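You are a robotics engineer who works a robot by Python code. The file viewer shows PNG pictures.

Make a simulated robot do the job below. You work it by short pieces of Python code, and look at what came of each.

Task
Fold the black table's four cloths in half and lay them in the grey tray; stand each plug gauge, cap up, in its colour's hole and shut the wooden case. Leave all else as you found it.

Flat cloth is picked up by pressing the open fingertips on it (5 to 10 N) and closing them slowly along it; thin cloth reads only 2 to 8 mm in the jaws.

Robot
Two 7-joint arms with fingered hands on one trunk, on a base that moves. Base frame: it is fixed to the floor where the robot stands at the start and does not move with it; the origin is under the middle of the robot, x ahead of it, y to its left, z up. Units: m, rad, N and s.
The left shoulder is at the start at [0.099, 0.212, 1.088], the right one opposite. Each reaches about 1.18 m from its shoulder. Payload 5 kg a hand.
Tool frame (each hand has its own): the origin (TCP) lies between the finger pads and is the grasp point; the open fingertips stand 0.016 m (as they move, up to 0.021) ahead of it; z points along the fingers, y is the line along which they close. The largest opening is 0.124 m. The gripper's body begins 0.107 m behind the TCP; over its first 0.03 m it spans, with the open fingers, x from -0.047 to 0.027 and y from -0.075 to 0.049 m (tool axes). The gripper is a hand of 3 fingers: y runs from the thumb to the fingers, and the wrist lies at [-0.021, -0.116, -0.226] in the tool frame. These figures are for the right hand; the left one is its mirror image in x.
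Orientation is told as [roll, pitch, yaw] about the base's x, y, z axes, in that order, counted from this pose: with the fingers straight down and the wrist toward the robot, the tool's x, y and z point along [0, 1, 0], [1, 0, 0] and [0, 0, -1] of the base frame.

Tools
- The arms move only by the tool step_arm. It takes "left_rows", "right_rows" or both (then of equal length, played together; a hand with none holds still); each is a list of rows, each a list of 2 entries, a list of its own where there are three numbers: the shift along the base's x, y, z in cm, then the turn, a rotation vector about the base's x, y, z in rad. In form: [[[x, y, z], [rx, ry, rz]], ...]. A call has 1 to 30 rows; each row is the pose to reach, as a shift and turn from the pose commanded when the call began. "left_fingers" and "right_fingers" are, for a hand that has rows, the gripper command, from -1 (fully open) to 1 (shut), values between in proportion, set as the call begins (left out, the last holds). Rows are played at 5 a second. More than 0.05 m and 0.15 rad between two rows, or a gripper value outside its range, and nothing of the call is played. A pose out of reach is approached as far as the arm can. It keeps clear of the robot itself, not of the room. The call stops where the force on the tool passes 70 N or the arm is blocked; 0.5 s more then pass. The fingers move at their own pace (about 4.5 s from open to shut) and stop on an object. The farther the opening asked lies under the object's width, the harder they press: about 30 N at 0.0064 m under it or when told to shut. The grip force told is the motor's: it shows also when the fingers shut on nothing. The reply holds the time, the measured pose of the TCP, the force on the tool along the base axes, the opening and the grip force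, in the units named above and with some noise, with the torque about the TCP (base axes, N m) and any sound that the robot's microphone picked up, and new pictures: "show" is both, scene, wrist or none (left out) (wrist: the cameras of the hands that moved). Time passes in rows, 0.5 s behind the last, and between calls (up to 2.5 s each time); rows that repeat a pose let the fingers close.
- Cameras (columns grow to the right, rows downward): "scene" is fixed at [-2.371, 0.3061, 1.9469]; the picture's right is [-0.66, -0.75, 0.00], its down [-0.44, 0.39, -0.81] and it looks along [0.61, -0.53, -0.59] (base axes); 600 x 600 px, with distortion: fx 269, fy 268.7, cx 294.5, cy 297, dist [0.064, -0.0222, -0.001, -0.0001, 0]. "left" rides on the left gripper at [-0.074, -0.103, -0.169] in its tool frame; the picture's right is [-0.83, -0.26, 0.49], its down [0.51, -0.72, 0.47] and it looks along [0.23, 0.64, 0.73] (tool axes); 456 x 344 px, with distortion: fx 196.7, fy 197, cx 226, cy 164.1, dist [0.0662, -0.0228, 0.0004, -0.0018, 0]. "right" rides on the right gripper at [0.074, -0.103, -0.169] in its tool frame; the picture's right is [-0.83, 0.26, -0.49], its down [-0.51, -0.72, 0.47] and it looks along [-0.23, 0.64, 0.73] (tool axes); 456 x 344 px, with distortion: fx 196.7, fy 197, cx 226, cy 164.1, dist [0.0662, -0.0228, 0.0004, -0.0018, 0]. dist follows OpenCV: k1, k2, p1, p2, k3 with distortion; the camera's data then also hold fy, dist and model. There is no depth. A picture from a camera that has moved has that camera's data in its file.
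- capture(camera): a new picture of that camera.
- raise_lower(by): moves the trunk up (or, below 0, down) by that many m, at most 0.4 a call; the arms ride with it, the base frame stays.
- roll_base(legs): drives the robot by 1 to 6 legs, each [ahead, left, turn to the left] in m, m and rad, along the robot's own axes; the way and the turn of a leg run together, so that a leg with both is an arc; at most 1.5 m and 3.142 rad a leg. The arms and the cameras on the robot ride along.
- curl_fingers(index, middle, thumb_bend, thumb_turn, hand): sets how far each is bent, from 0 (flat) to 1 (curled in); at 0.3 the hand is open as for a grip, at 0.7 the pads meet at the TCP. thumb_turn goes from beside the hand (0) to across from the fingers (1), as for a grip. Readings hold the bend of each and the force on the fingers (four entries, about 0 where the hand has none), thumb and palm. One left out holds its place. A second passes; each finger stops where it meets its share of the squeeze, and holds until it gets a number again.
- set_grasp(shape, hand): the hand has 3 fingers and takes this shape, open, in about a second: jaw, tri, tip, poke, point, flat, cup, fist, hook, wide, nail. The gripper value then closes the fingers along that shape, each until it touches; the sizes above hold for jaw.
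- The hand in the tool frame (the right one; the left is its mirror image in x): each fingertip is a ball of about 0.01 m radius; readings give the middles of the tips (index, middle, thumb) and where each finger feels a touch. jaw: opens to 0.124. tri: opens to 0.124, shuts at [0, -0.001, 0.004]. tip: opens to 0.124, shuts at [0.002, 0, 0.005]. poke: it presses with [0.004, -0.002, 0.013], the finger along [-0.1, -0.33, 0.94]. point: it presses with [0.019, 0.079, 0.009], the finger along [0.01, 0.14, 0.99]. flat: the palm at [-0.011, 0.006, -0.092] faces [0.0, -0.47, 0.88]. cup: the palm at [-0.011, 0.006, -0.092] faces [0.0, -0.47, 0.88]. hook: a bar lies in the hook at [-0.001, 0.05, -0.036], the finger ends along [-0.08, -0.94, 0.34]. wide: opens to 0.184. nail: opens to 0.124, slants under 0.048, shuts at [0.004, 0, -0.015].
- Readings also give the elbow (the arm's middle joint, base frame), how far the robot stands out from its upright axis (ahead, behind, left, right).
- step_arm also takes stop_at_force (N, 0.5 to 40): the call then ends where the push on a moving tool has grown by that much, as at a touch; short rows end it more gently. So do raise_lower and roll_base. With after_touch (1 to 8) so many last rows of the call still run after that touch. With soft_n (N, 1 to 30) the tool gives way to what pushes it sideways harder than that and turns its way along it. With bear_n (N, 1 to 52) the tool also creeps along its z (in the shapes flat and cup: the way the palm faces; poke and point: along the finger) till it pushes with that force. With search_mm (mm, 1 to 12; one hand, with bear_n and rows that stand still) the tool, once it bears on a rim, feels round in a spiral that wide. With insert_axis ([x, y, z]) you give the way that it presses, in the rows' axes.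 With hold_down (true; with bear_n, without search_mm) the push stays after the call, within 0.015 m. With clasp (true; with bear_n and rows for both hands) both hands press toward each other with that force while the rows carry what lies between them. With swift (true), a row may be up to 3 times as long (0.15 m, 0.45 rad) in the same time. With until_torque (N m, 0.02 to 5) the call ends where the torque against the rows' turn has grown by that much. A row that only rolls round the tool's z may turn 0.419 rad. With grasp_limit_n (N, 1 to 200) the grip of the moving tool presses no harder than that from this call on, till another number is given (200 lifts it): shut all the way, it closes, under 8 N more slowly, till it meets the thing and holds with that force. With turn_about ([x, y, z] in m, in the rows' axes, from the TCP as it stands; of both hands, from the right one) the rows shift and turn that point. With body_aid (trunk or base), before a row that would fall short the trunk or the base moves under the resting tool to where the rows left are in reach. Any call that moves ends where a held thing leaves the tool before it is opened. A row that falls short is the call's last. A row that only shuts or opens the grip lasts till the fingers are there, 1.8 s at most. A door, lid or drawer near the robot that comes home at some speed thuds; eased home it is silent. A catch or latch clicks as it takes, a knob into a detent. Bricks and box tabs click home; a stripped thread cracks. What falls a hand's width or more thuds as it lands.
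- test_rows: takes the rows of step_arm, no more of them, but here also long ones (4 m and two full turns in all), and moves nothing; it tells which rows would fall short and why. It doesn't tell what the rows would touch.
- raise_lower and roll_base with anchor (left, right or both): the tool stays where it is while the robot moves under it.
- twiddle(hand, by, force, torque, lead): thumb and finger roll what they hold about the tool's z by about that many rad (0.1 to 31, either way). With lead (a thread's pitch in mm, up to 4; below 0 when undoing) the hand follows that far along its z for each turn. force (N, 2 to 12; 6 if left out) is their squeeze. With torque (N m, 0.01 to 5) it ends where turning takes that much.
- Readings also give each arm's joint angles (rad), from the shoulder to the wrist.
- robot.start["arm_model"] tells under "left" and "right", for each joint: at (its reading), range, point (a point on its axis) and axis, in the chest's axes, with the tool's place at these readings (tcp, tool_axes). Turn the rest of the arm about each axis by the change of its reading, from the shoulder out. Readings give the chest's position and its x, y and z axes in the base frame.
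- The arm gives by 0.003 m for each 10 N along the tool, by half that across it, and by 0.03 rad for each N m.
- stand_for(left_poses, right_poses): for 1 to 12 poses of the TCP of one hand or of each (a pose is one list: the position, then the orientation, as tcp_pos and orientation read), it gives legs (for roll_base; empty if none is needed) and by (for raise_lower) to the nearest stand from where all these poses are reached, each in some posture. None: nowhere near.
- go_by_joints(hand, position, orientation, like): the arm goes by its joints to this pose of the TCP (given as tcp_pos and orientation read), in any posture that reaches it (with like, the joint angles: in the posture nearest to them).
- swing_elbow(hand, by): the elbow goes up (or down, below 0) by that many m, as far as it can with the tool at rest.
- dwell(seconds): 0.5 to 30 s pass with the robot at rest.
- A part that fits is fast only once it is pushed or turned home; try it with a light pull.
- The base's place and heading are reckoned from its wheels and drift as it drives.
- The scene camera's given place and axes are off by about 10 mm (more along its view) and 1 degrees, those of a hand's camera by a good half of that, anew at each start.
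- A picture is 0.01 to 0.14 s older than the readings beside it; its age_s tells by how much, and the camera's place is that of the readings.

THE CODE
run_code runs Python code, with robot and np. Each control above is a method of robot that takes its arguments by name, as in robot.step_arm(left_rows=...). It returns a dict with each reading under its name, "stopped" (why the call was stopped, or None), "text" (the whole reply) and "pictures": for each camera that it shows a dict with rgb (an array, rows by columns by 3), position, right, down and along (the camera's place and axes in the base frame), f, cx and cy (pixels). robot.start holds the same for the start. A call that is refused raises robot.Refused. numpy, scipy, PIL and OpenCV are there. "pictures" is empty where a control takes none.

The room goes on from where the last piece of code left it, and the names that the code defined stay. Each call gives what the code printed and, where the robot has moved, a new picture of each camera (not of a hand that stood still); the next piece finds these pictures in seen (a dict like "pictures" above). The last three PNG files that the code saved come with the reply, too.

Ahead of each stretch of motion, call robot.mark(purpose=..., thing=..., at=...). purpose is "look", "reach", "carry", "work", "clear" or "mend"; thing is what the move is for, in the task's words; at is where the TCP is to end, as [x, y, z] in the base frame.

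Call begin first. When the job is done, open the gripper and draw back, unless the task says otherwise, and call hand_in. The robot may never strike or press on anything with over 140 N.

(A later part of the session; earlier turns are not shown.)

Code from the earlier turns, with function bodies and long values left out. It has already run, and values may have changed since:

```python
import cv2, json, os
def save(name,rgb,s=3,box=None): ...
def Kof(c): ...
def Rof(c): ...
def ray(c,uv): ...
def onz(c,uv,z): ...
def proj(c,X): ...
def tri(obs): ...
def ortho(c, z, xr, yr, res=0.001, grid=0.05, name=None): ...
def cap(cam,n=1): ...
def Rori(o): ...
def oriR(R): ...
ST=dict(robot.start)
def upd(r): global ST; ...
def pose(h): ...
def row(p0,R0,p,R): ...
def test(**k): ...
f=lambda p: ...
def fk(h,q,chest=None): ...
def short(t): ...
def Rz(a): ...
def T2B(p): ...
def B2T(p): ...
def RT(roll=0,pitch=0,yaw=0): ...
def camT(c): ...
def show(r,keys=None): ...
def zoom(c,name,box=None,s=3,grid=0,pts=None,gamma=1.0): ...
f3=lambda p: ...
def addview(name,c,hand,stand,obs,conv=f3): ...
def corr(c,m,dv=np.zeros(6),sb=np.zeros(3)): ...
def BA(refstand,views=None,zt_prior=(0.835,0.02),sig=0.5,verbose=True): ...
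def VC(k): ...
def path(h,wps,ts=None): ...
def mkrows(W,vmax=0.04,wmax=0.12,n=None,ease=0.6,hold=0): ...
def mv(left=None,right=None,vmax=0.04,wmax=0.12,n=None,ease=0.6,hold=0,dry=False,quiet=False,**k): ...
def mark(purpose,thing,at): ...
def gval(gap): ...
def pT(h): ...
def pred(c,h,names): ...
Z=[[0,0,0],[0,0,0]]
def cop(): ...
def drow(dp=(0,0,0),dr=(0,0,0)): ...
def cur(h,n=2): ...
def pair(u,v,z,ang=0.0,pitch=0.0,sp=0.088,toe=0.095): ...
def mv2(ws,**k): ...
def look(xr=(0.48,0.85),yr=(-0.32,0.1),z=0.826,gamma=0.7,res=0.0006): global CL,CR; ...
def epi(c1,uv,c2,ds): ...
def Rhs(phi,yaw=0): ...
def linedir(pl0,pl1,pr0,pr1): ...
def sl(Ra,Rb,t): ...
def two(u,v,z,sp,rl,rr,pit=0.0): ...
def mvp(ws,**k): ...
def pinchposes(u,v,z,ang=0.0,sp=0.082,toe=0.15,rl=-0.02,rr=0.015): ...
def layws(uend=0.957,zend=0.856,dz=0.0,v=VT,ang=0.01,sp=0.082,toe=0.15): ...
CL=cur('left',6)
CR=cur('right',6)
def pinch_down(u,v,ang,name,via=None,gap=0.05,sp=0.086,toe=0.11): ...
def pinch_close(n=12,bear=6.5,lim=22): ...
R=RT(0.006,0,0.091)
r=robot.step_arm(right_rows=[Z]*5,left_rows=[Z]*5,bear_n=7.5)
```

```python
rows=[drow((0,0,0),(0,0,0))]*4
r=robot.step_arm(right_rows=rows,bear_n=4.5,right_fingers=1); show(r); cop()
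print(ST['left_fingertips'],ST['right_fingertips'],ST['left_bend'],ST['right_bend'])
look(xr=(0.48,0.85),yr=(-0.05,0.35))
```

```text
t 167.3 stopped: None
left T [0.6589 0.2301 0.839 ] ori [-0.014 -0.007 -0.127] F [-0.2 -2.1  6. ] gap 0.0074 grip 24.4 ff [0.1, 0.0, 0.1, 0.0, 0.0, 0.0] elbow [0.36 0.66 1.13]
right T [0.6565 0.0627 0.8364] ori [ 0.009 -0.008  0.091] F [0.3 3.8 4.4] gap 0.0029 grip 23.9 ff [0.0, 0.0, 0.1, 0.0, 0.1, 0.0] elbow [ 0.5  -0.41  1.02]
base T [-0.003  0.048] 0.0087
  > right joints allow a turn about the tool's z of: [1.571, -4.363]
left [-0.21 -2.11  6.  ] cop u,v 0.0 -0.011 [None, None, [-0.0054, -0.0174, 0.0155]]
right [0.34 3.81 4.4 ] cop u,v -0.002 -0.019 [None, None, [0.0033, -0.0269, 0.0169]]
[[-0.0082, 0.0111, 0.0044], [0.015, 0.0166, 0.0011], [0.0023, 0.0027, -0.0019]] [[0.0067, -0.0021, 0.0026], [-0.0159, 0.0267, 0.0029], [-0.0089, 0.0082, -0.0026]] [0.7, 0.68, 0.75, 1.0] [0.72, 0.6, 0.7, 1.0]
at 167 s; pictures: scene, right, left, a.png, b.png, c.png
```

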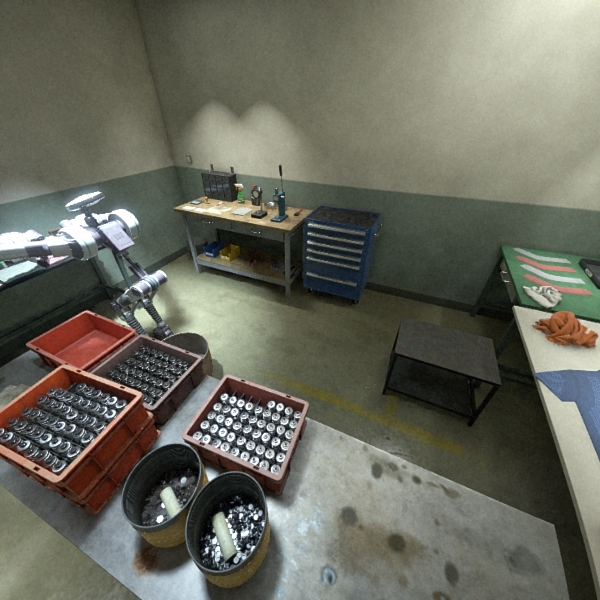

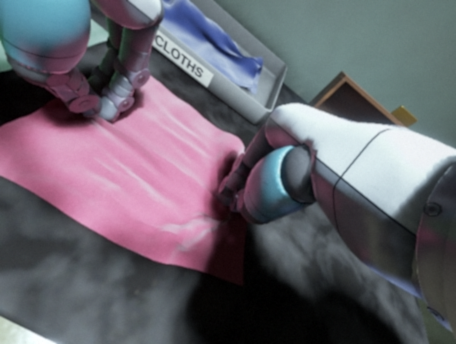

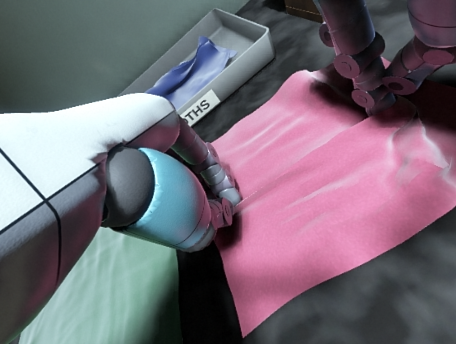

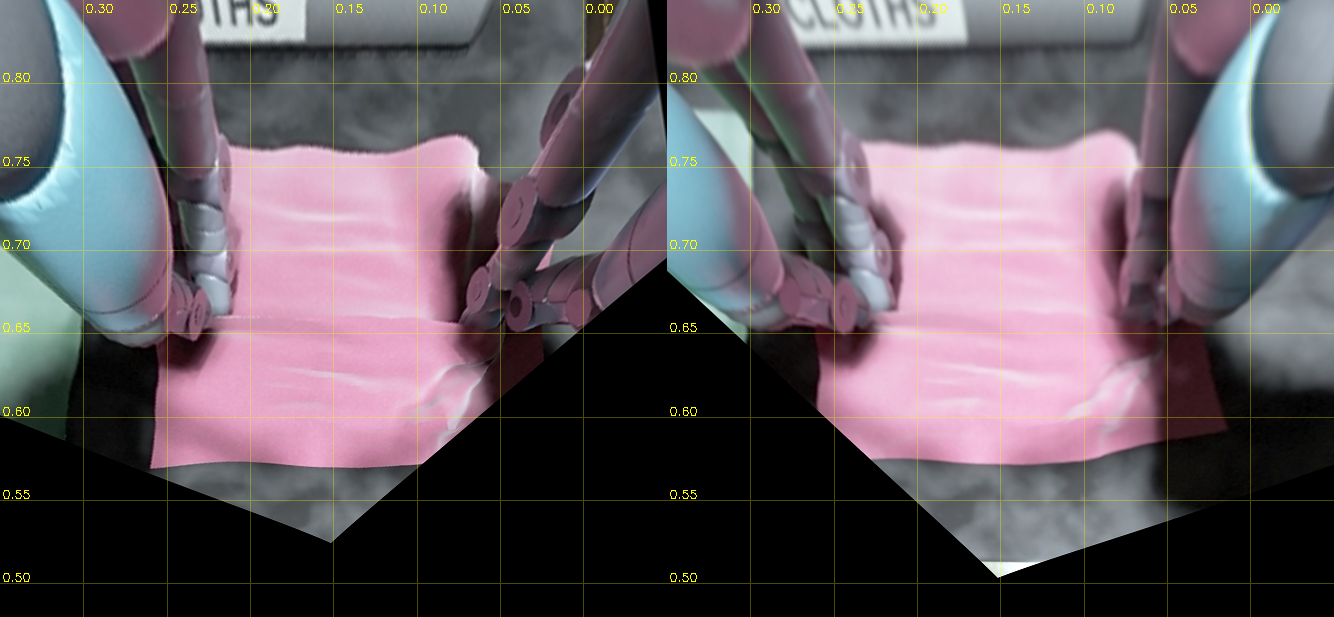

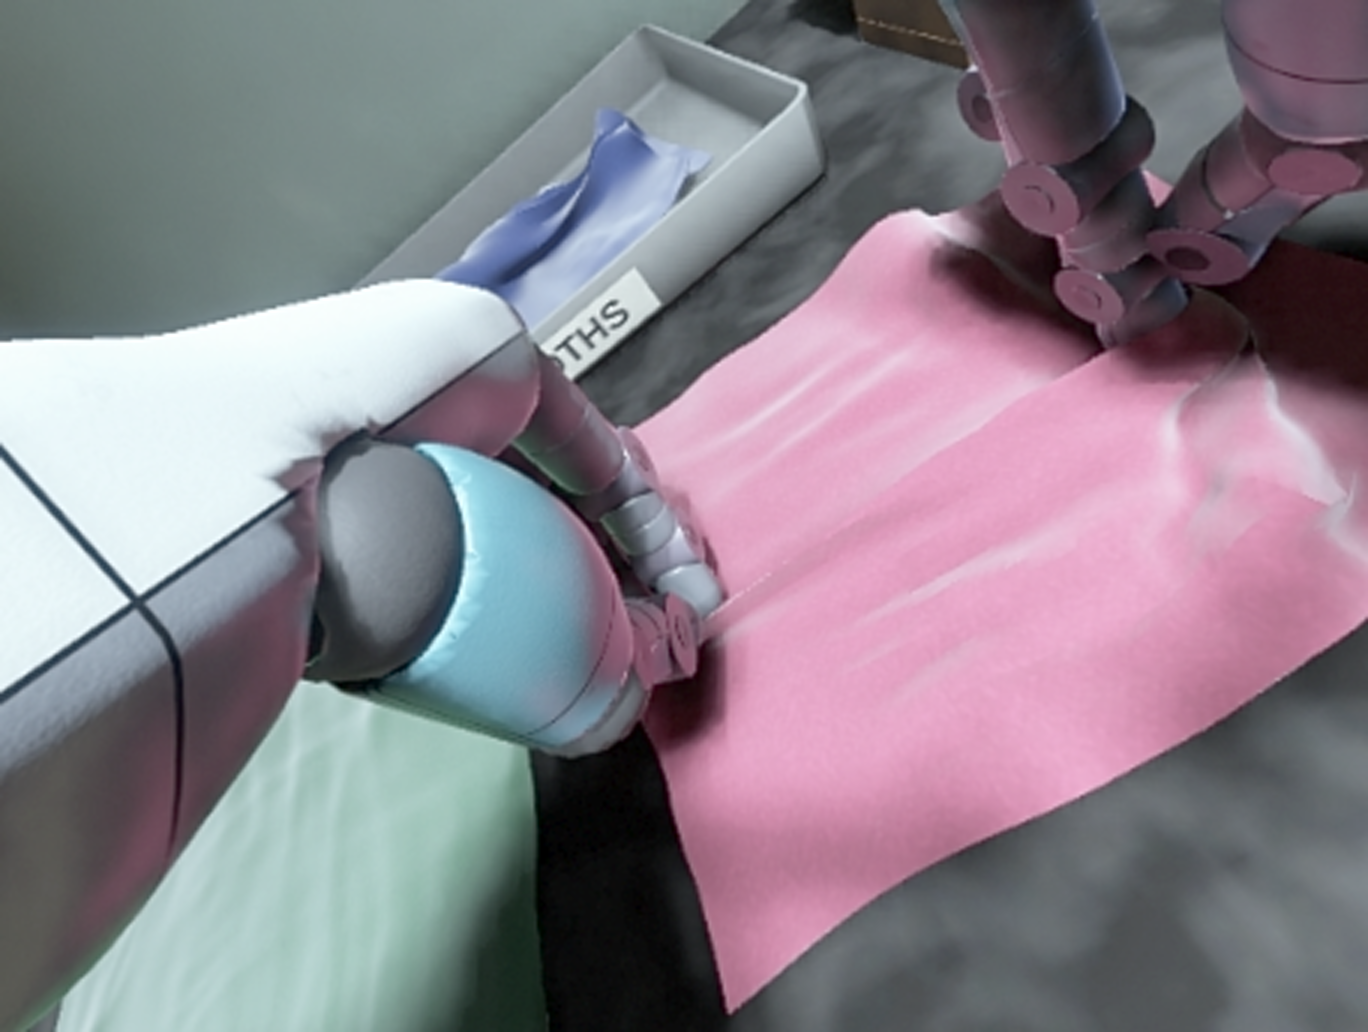

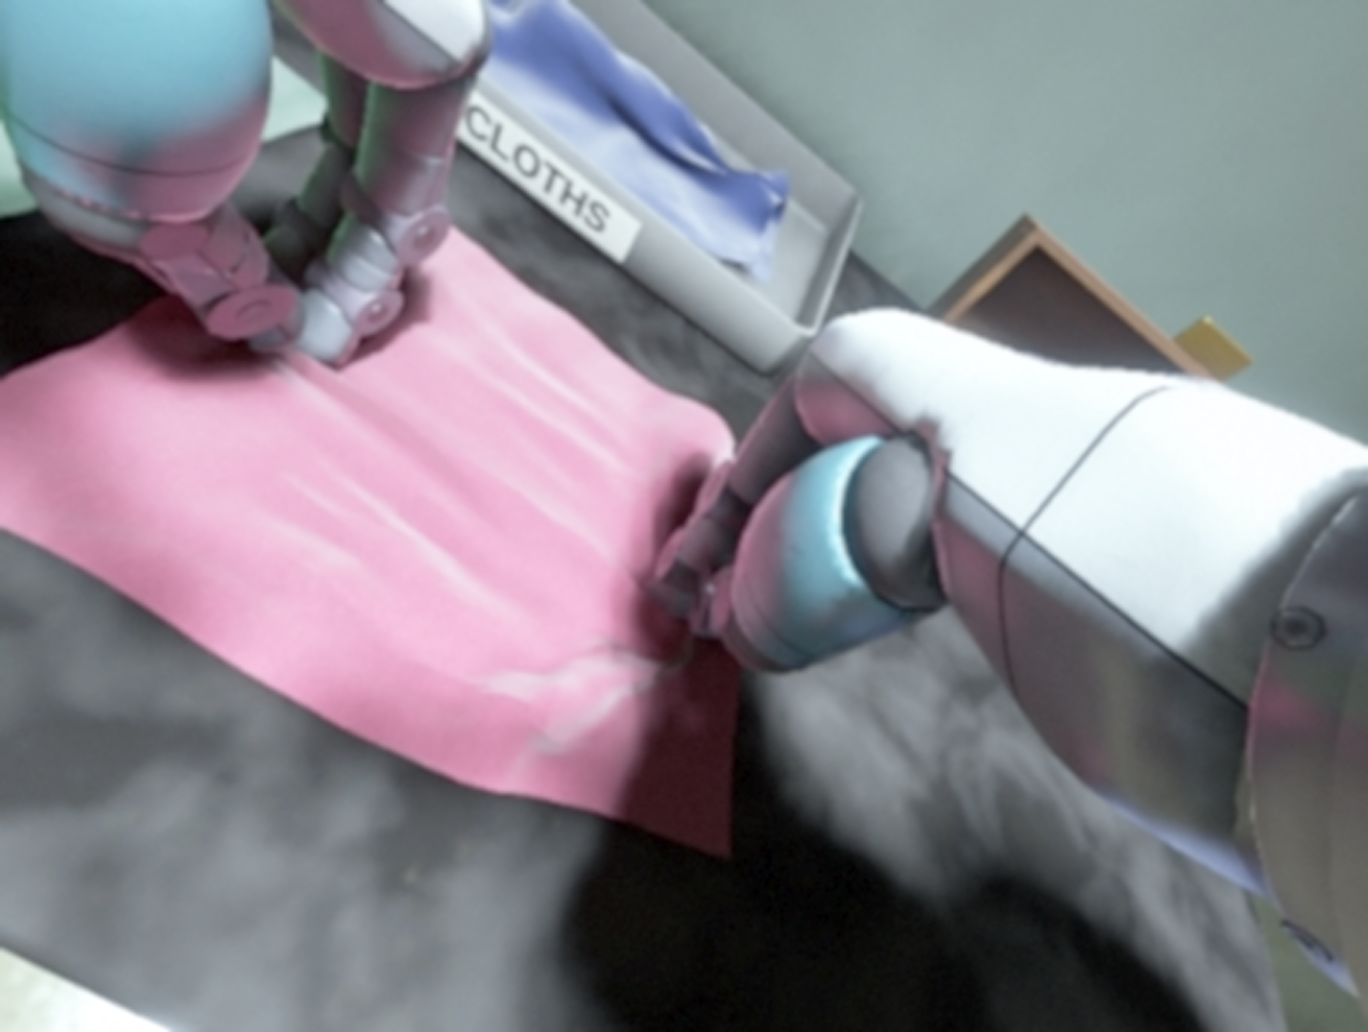

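```python
mark('work','pink cloth: fold in half',(0.659,0.228,0.90))
zs=[0.003,0.007,0.013,0.021,0.031,0.042,0.053,0.062]
sl_=[0.001,0.002,0.0025,0.003,0.003,0.003,0.003,0.003]
r=robot.step_arm(left_rows=[drow((0,-s,z)) for z,s in zip(zs,sl_)],right_rows=[drow((0,s,z)) for z,s in zip(zs,sl_)],grasp_limit_n=20); show(r)
if r['stopped']:
    r=robot.step_arm(left_rows=[Z],right_rows=[Z],left_fingers=1,right_fingers=1); show(r)
print(ST['left_fingertips'],ST['right_fingertips'],ST['left_bend'],ST['right_bend'])
look(xr=(0.48,0.85),yr=(-0.05,0.35))
```

```text
t 169.2 stopped: stopped in row 8 (left hand): the held thing left the tool; the commanded pose is now the measured one
left T [0.6591 0.2279 0.8957] ori [-0.01  -0.002 -0.127] F [-0.1  0.4 -0.2] gap 0.0 grip 0.1 ff [0.1, 0.1, 0.1, 0.1, 0.0, 0.1] elbow [0.35 0.66 1.15]
right T [0.6558 0.0652 0.8936] ori [ 0.007 -0.006  0.091] F [ 0.2  0.2 -0.6] gap 0.0021 grip 19.8 ff [0.0, 0.0, 0.0, 0.0, 0.0, 0.0] elbow [ 0.51 -0.4   1.05]
base T [-0.003  0.048] 0.0087
  > left joints allow a turn about the tool's z of: [4.014, -1.92]
  > right joints allow a turn about the tool's z of: [1.571, -4.189]
  > stopped in row 8 (left hand): the held thing left the tool; the commanded pose is now the measured one
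t 170.0 stopped: None
left T [0.6593 0.2279 0.8957] ori [-0.01  -0.002 -0.127] F [ 0.1  0.4 -0.3] gap 0.0 grip 3.2 ff [0.1, 0.0, 0.0, 0.1, 0.0, 0.1] elbow [0.35 0.66 1.15]
right T [0.656  0.0651 0.8937] ori [ 0.007 -0.006  0.091] F [ 0.4  0.1 -0.5] gap 0.0021 grip 20.2 ff [0.1, 0.0, 0.1, 0.0, 0.1, 0.1] elbow [ 0.51 -0.4   1.05]
base T [-0.003  0.048] 0.0087
  > left joints allow a turn about the tool's z of: [4.014, -1.92]
  > right joints allow a turn about the tool's z of: [1.571, -4.189]
[[-0.0089, 0.0068, 0.0049], [0.0163, 0.0095, 0.0055], [0.002, -0.0064, 0.0025]] [[0.0091, -0.0038, 0.0022], [-0.0164, 0.0262, 0.0024], [-0.0073, 0.0073, -0.0021]] [0.7, 0.7, 0.7, 1.0] [0.72, 0.6, 0.7, 1.0]
at 170 s; pictures: scene, right, left, a.png, b.png, c.png
```

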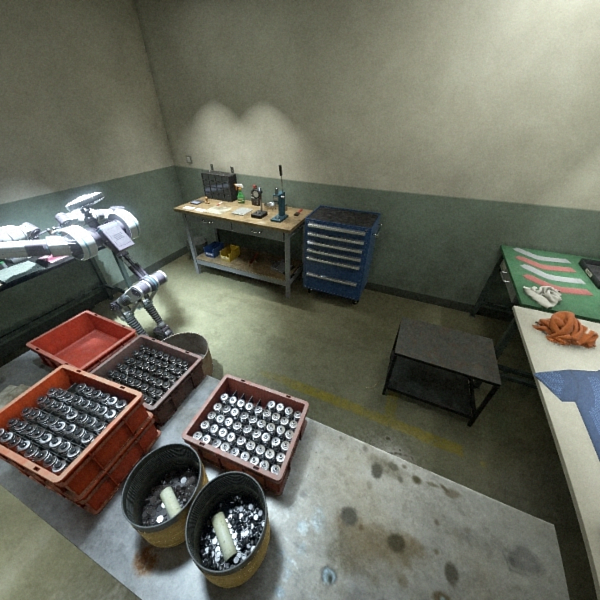

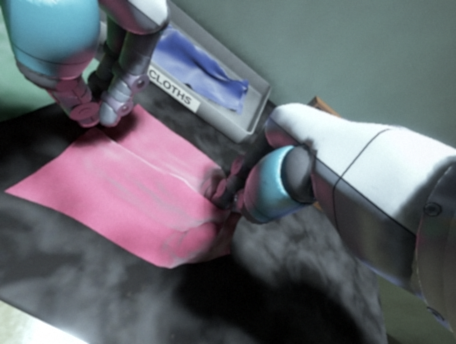

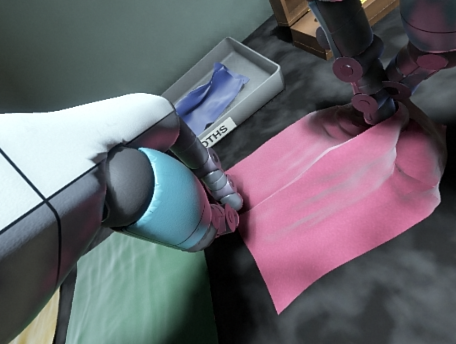

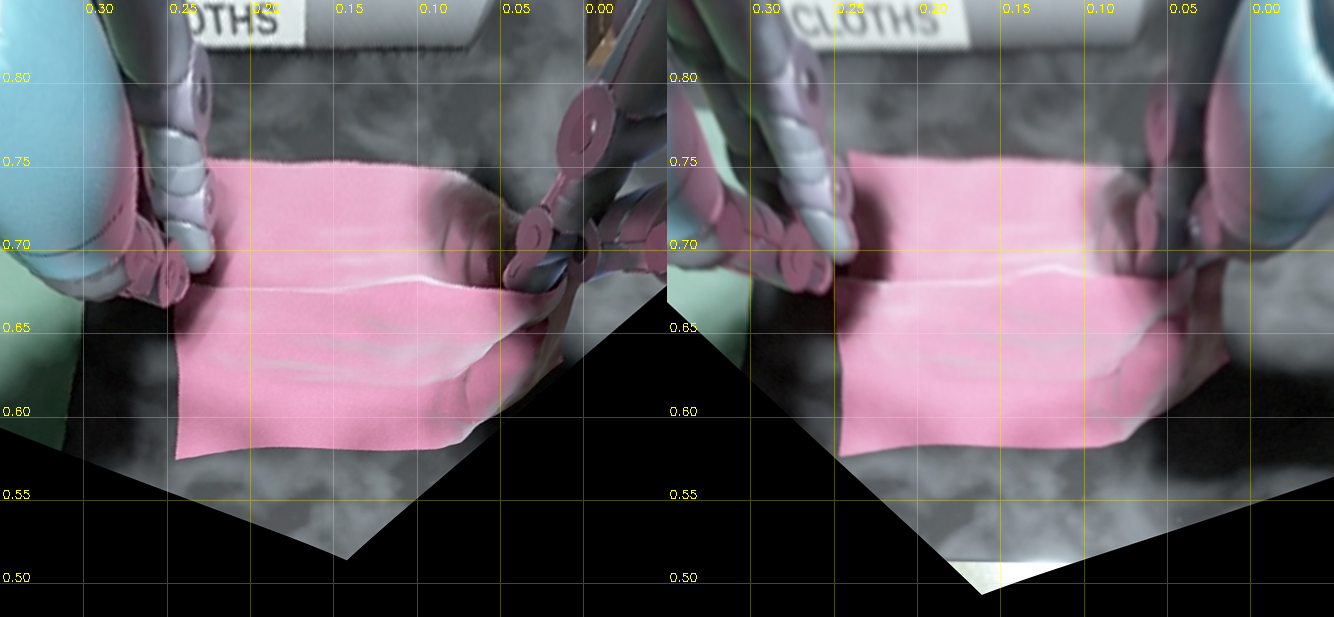

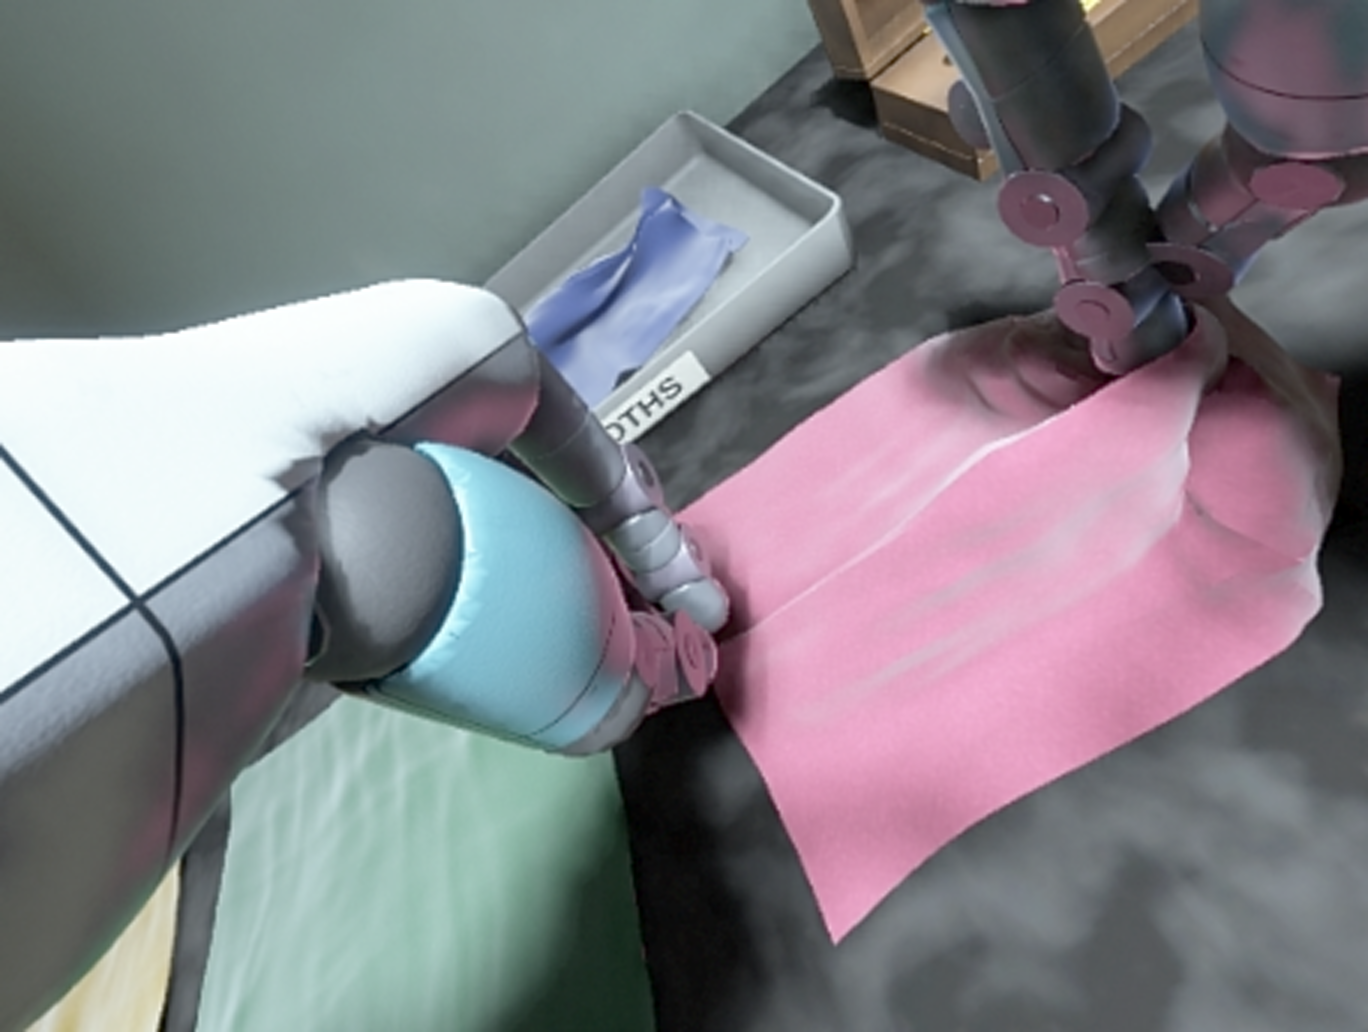

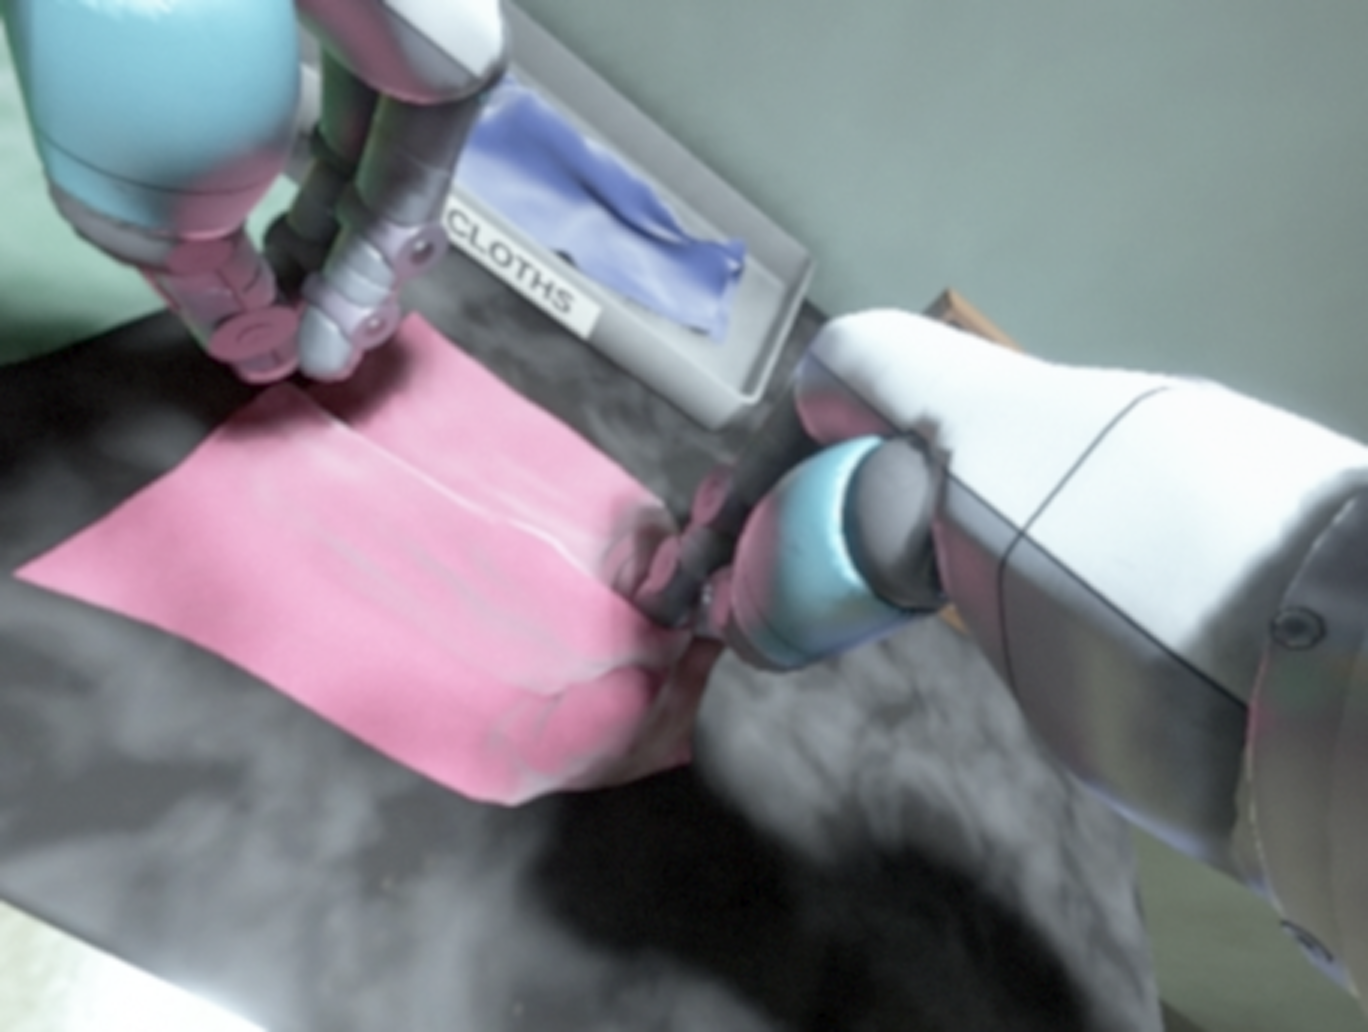

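```python
print(CL['position'],CR['position'])
def edge_v(c,z,u,vr=(0.20,0.30)):
    vs=np.arange(vr[0],vr[1],0.0002)
    uv=proj(c,np.stack([np.full_like(vs,u),vs,np.full_like(vs,z)],1)).astype(np.float32)
    px=cv2.remap(c['rgb'].astype(np.float32),uv[None,:,0],uv[None,:,1],cv2.INTER_LINEAR)[0]
    s=px[:,0]-px[:,1]
    g=np.convolve(s,np.r_[np.ones(8),-np.ones(8)],'same'); g[:10]=0; g[-10:]=0
    i=np.argmin(g); return vs[i]
for u in np.arange(0.58,0.685,0.01):
    a=edge_v(CL,0.826,u); b=edge_v(CR,0.826,u)
    A=np.array([u,a,0.826]); B=np.array([u,b,0.826])
    X_,e=tri([(CL,proj(CL,A)[0]),(CR,proj(CR,B)[0])]); print(round(u,3),round(a,4),round(b,4),X_.round(4),np.round(e,4))
zoom(CR,'b.png',box=(0,70,200,230),s=6,gamma=0.6); zoom(CL,'c.png',box=(200,120,400,330),s=5,gamma=0.6)
```

```text
[0.55699295 0.17209384 1.05485926] [0.5351054  0.12880177 1.07479208]
0.58 0.2448 0.247 [0.5785 0.2415 0.837 ] [0.0005 0.0005]
0.59 0.2438 0.246 [0.5879 0.2405 0.8373] [0.0005 0.0005]
0.6 0.2432 0.2454 [0.5974 0.2398 0.8376] [0.0005 0.0005]
0.61 0.2434 0.2454 [0.6071 0.2402 0.8368] [0.0004 0.0004]
0.62 0.2432 0.2454 [0.6162 0.2396 0.8382] [0.0004 0.0004]
0.63 0.2432 0.2454 [0.6256 0.2395 0.8385] [0.0004 0.0004]
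0.64 0.2444 0.247 [0.6341 0.2398 0.841 ] [0.0004 0.0004]
0.65 0.2456 0.2488 [0.6419 0.2397 0.8446] [0.0005 0.0005]
0.66 0.2316 0.25 [0.6221 0.2111 0.9057] [0.0019 0.0019]
0.67 0.2544 0.2504 [0.685  0.2647 0.7971] [0.0007 0.0007]
0.68 0.2548 0.2786 [0.6243 0.2189 0.9255] [0.002 0.002]
at 170 s; pictures: b.png, c.png
```

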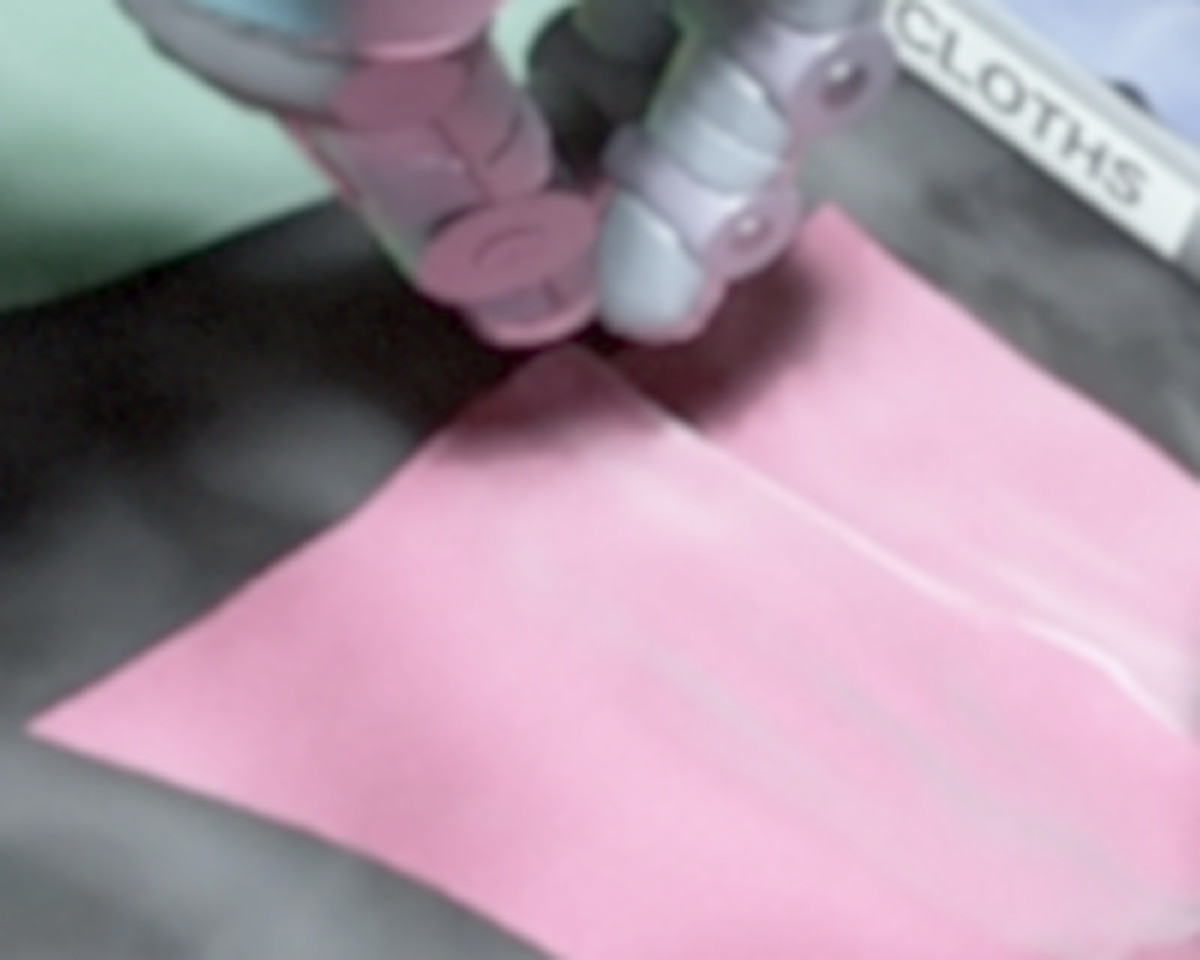

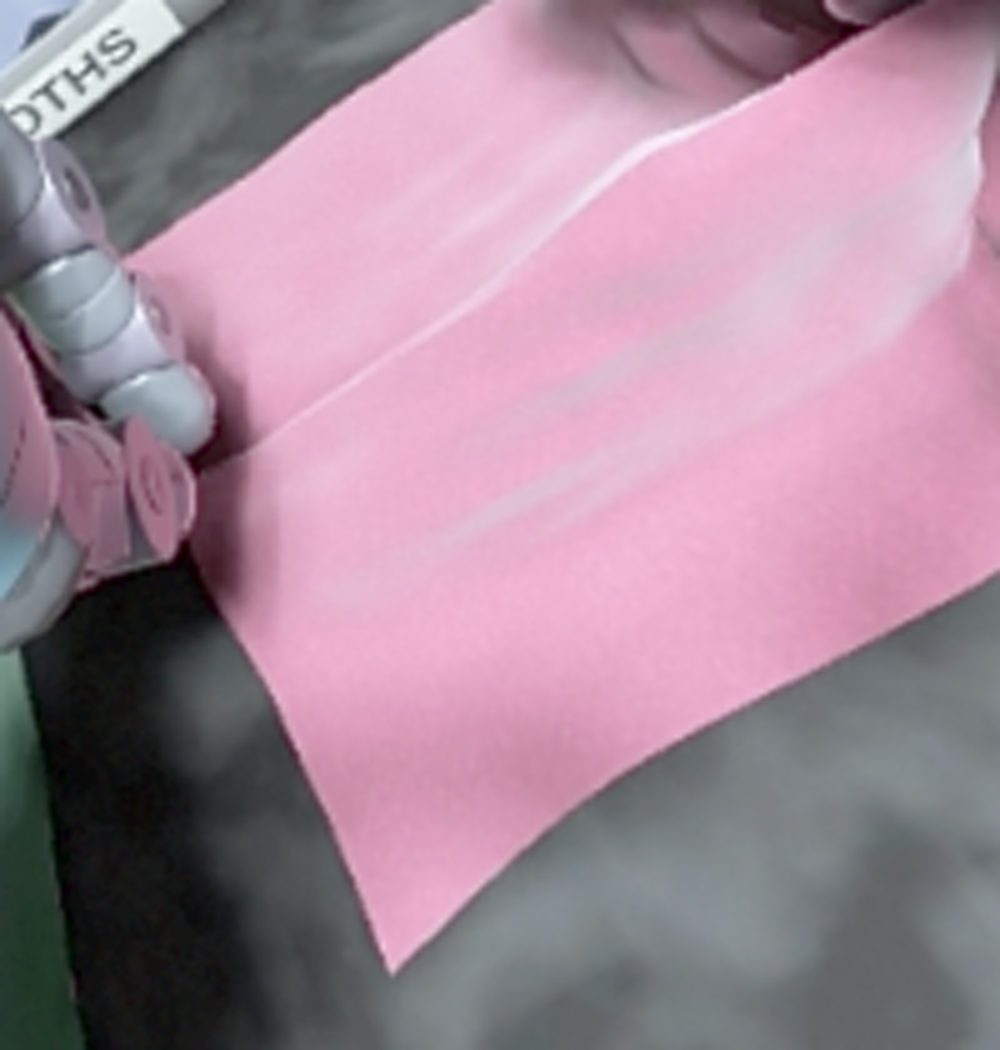

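```python
mark('mend','pink cloth: gather a taller pleat with the left hand',(0.670,0.213,0.84))
R=RT(-0.008,0,-0.19)
print(robot.test_rows(left_rows=[drow((0.011,-0.015,-0.055),(0,0,-0.06))])['text'][:200])
r=mv(left=[((0.664,0.222,0.885),RT(-0.008,0,-0.16)),((0.669,0.214,0.868),R),((0.670,0.213,0.846),R)],n=11,left_fingers=gval(0.062),quiet=True)
print(ST['left_finger_gap'],ST['right_gripper_force'])
r=robot.step_arm(left_rows=[Z]*5,bear_n=6.5); show(r); cop()
print(ST['left_fingertips'],ST['right_fingertips'])
look(xr=(0.48,0.85),yr=(-0.05,0.35))
```

```text
every row is in reach
left fingertips at the last pose, as now bent (base frame): [[0.526, 0.47, 0.836], [0.522, 0.495, 0.836], [0.511, 0.477, 0.838]]
0.0594 20.0
t 174.3 stopped: None
left T [0.6704 0.213  0.8396] ori [-0.007 -0.007 -0.187] F [0.3 0.9 5.5] gap 0.0622 grip 0.0 ff [0.0, 0.0, 0.1, 0.1, 0.2, 0.0] elbow [0.37 0.65 1.13]
right T [0.6556 0.065  0.8938] ori [ 0.007 -0.006  0.091] F [ 0.1  0.5 -0.3] gap 0.0021 grip 20.4 ff [0.0, 0.0, 0.0, 0.0, 0.1, 0.1] elbow [ 0.51 -0.4   1.05]
base T [-0.003  0.048] 0.0087
  > left joints allow a turn about the tool's z of: [4.014, -0.698]
left [0.29 0.86 5.5 ] cop u,v 0.027 0.006 [None, None, [-0.0051, -0.0479, 0.0154]]
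right [ 0.12  0.5  -0.3 ] cop u,v 0.01 0.179 [None, None, [0.0033, -0.0269, 0.0169]]
[[-0.0082, 0.0404, 0.0052], [0.0159, 0.04, 0.0039], [0.0004, -0.0423, 0.0046]] [[0.0091, -0.0038, 0.0022], [-0.0164, 0.0262, 0.0024], [-0.0073, 0.0073, -0.0021]]
at 174 s; pictures: scene, left, a.png, b.png, c.png
```

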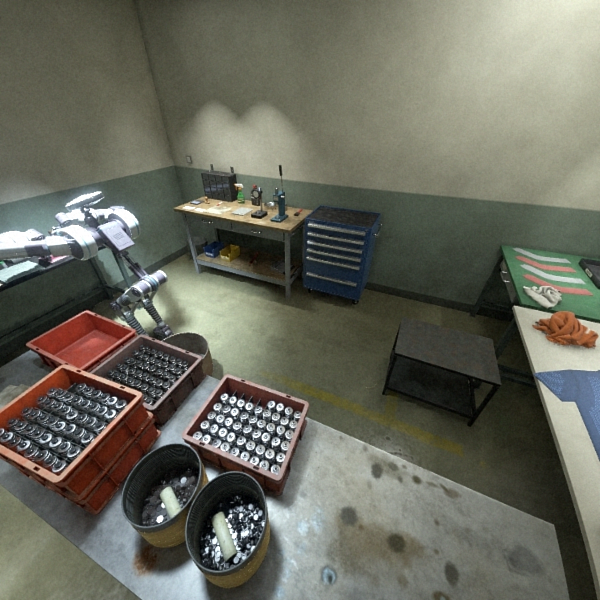

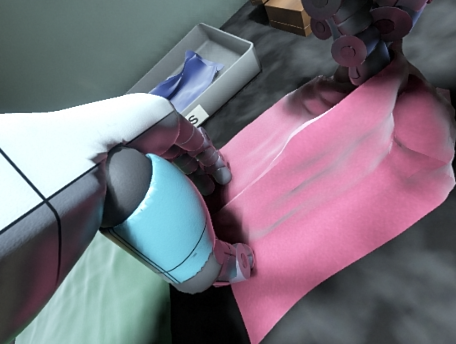

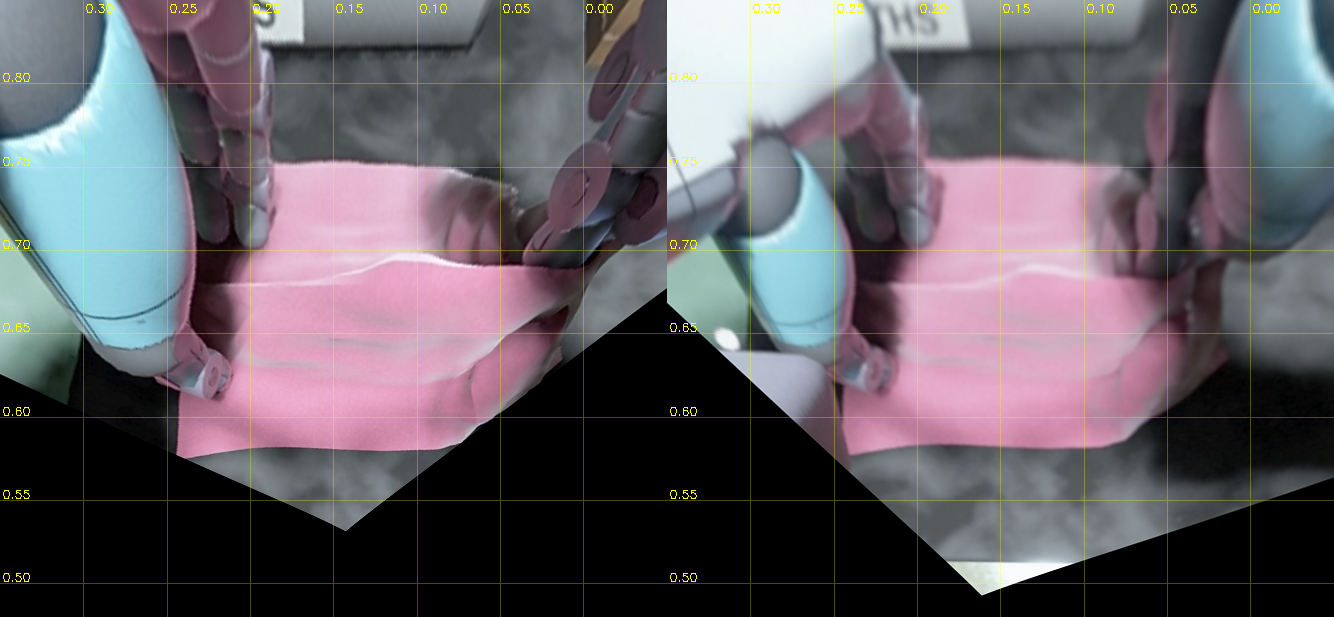

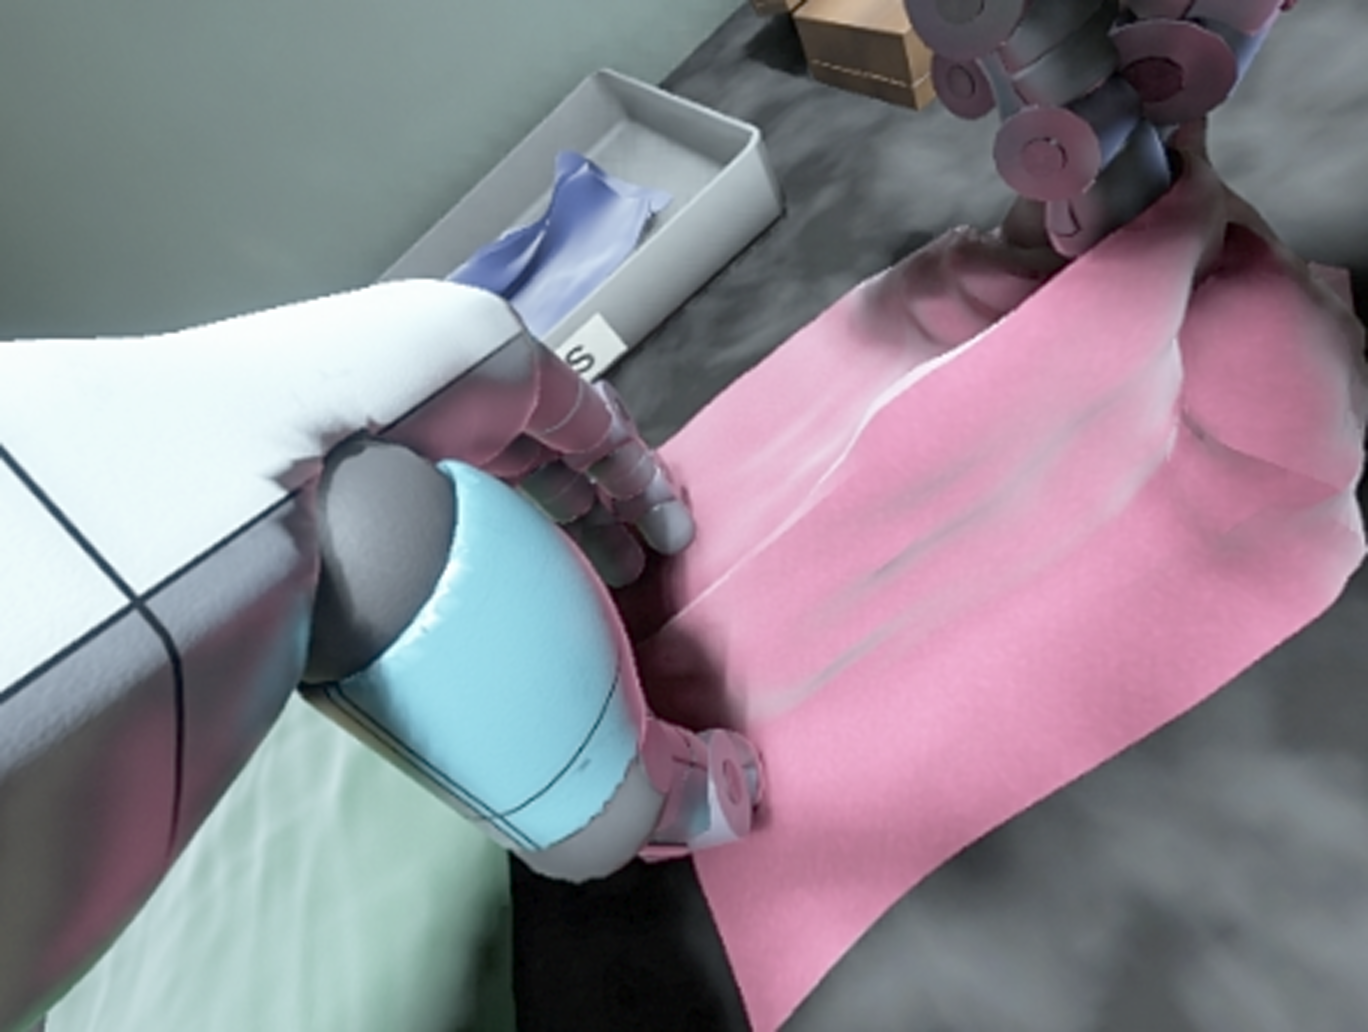

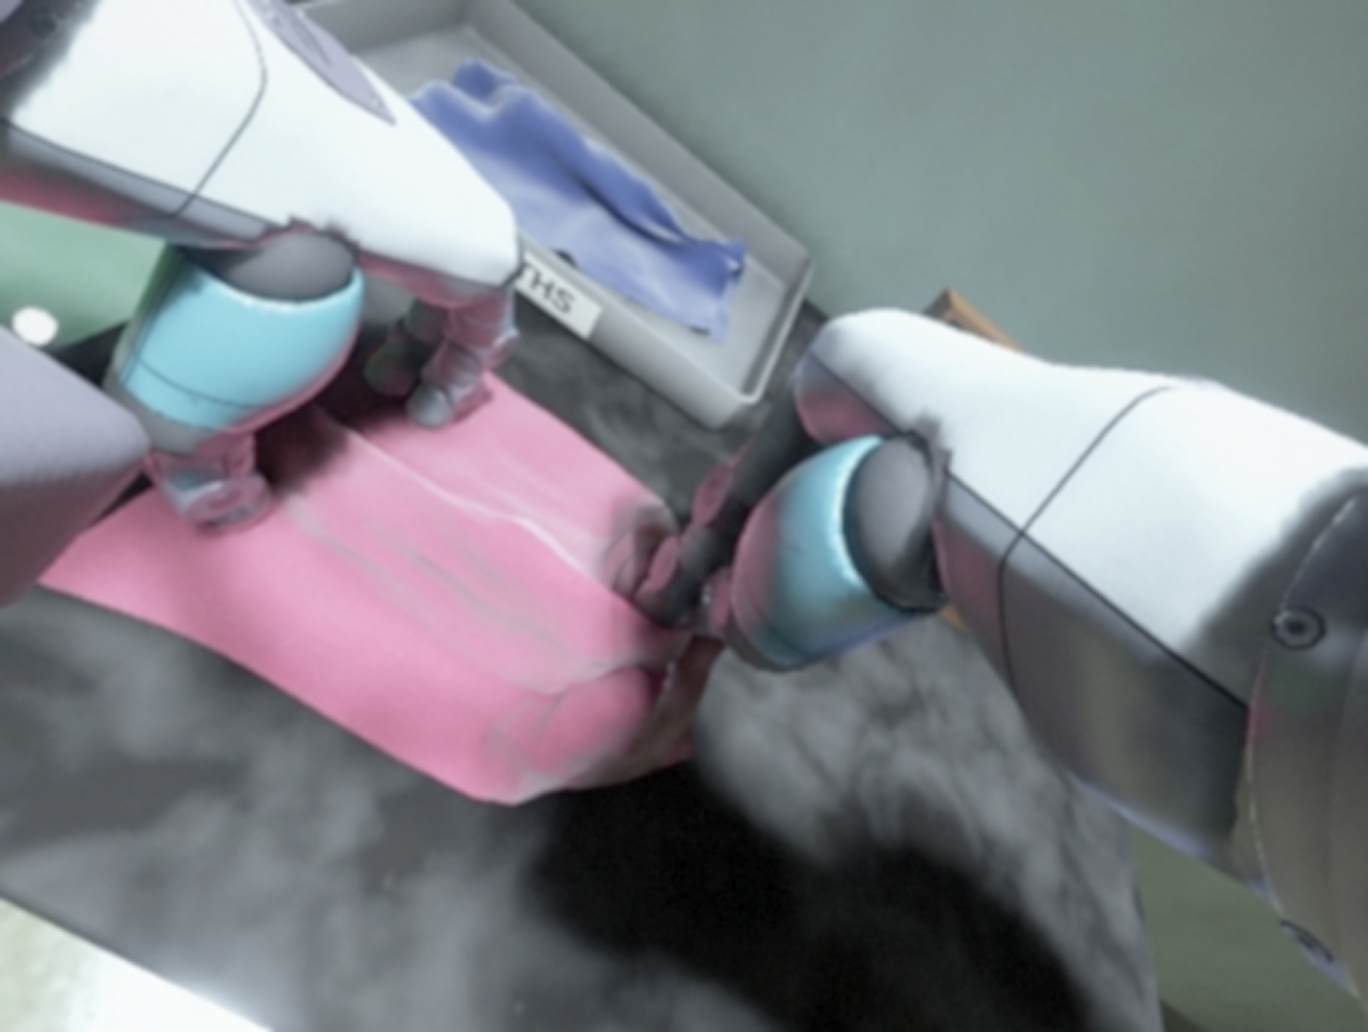

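```python
rows=[drow((0,0,0),(0,-0.006,0))]*11
r=robot.step_arm(left_rows=rows,bear_n=6,left_fingers=gval(0.012),grasp_limit_n=25); show(r); cop()
print(ST['left_fingertips'],ST['right_fingertips'])
look(xr=(0.48,0.85),yr=(-0.05,0.35))
```

```text
t 177.0 stopped: None
left T [0.6693 0.2129 0.8393] ori [-0.008 -0.012 -0.186] F [-0.2  0.8  8.3] gap 0.0126 grip 12.6 ff [2.0, 0.0, 0.0, 0.1, 0.0, 0.0] elbow [0.37 0.65 1.13]
right T [0.6555 0.065  0.8939] ori [ 0.007 -0.006  0.091] F [ 0.3  0.6 -0.8] gap 0.0021 grip 19.6 ff [0.1, 0.0, 0.1, 0.1, 0.0, 0.1] elbow [ 0.51 -0.41  1.05]
base T [-0.003  0.048] 0.0087
  > left joints allow a turn about the tool's z of: [4.014, -0.698]
left [-0.2   0.76  8.3 ] cop u,v 0.002 -0.009 [[-0.0132, 0.0095, 0.0155], None, None]
right [ 0.3   0.63 -0.8 ] cop u,v -0.018 0.05 [None, None, [0.0033, -0.0269, 0.0169]]
[[-0.0087, 0.0096, 0.0034], [0.0148, 0.0196, 0.0017], [0.0003, -0.0104, 0.0022]] [[0.0091, -0.0038, 0.0022], [-0.0164, 0.0262, 0.0024], [-0.0073, 0.0073, -0.0021]]
at 177 s; pictures: scene, left, a.png, b.png, c.png
```

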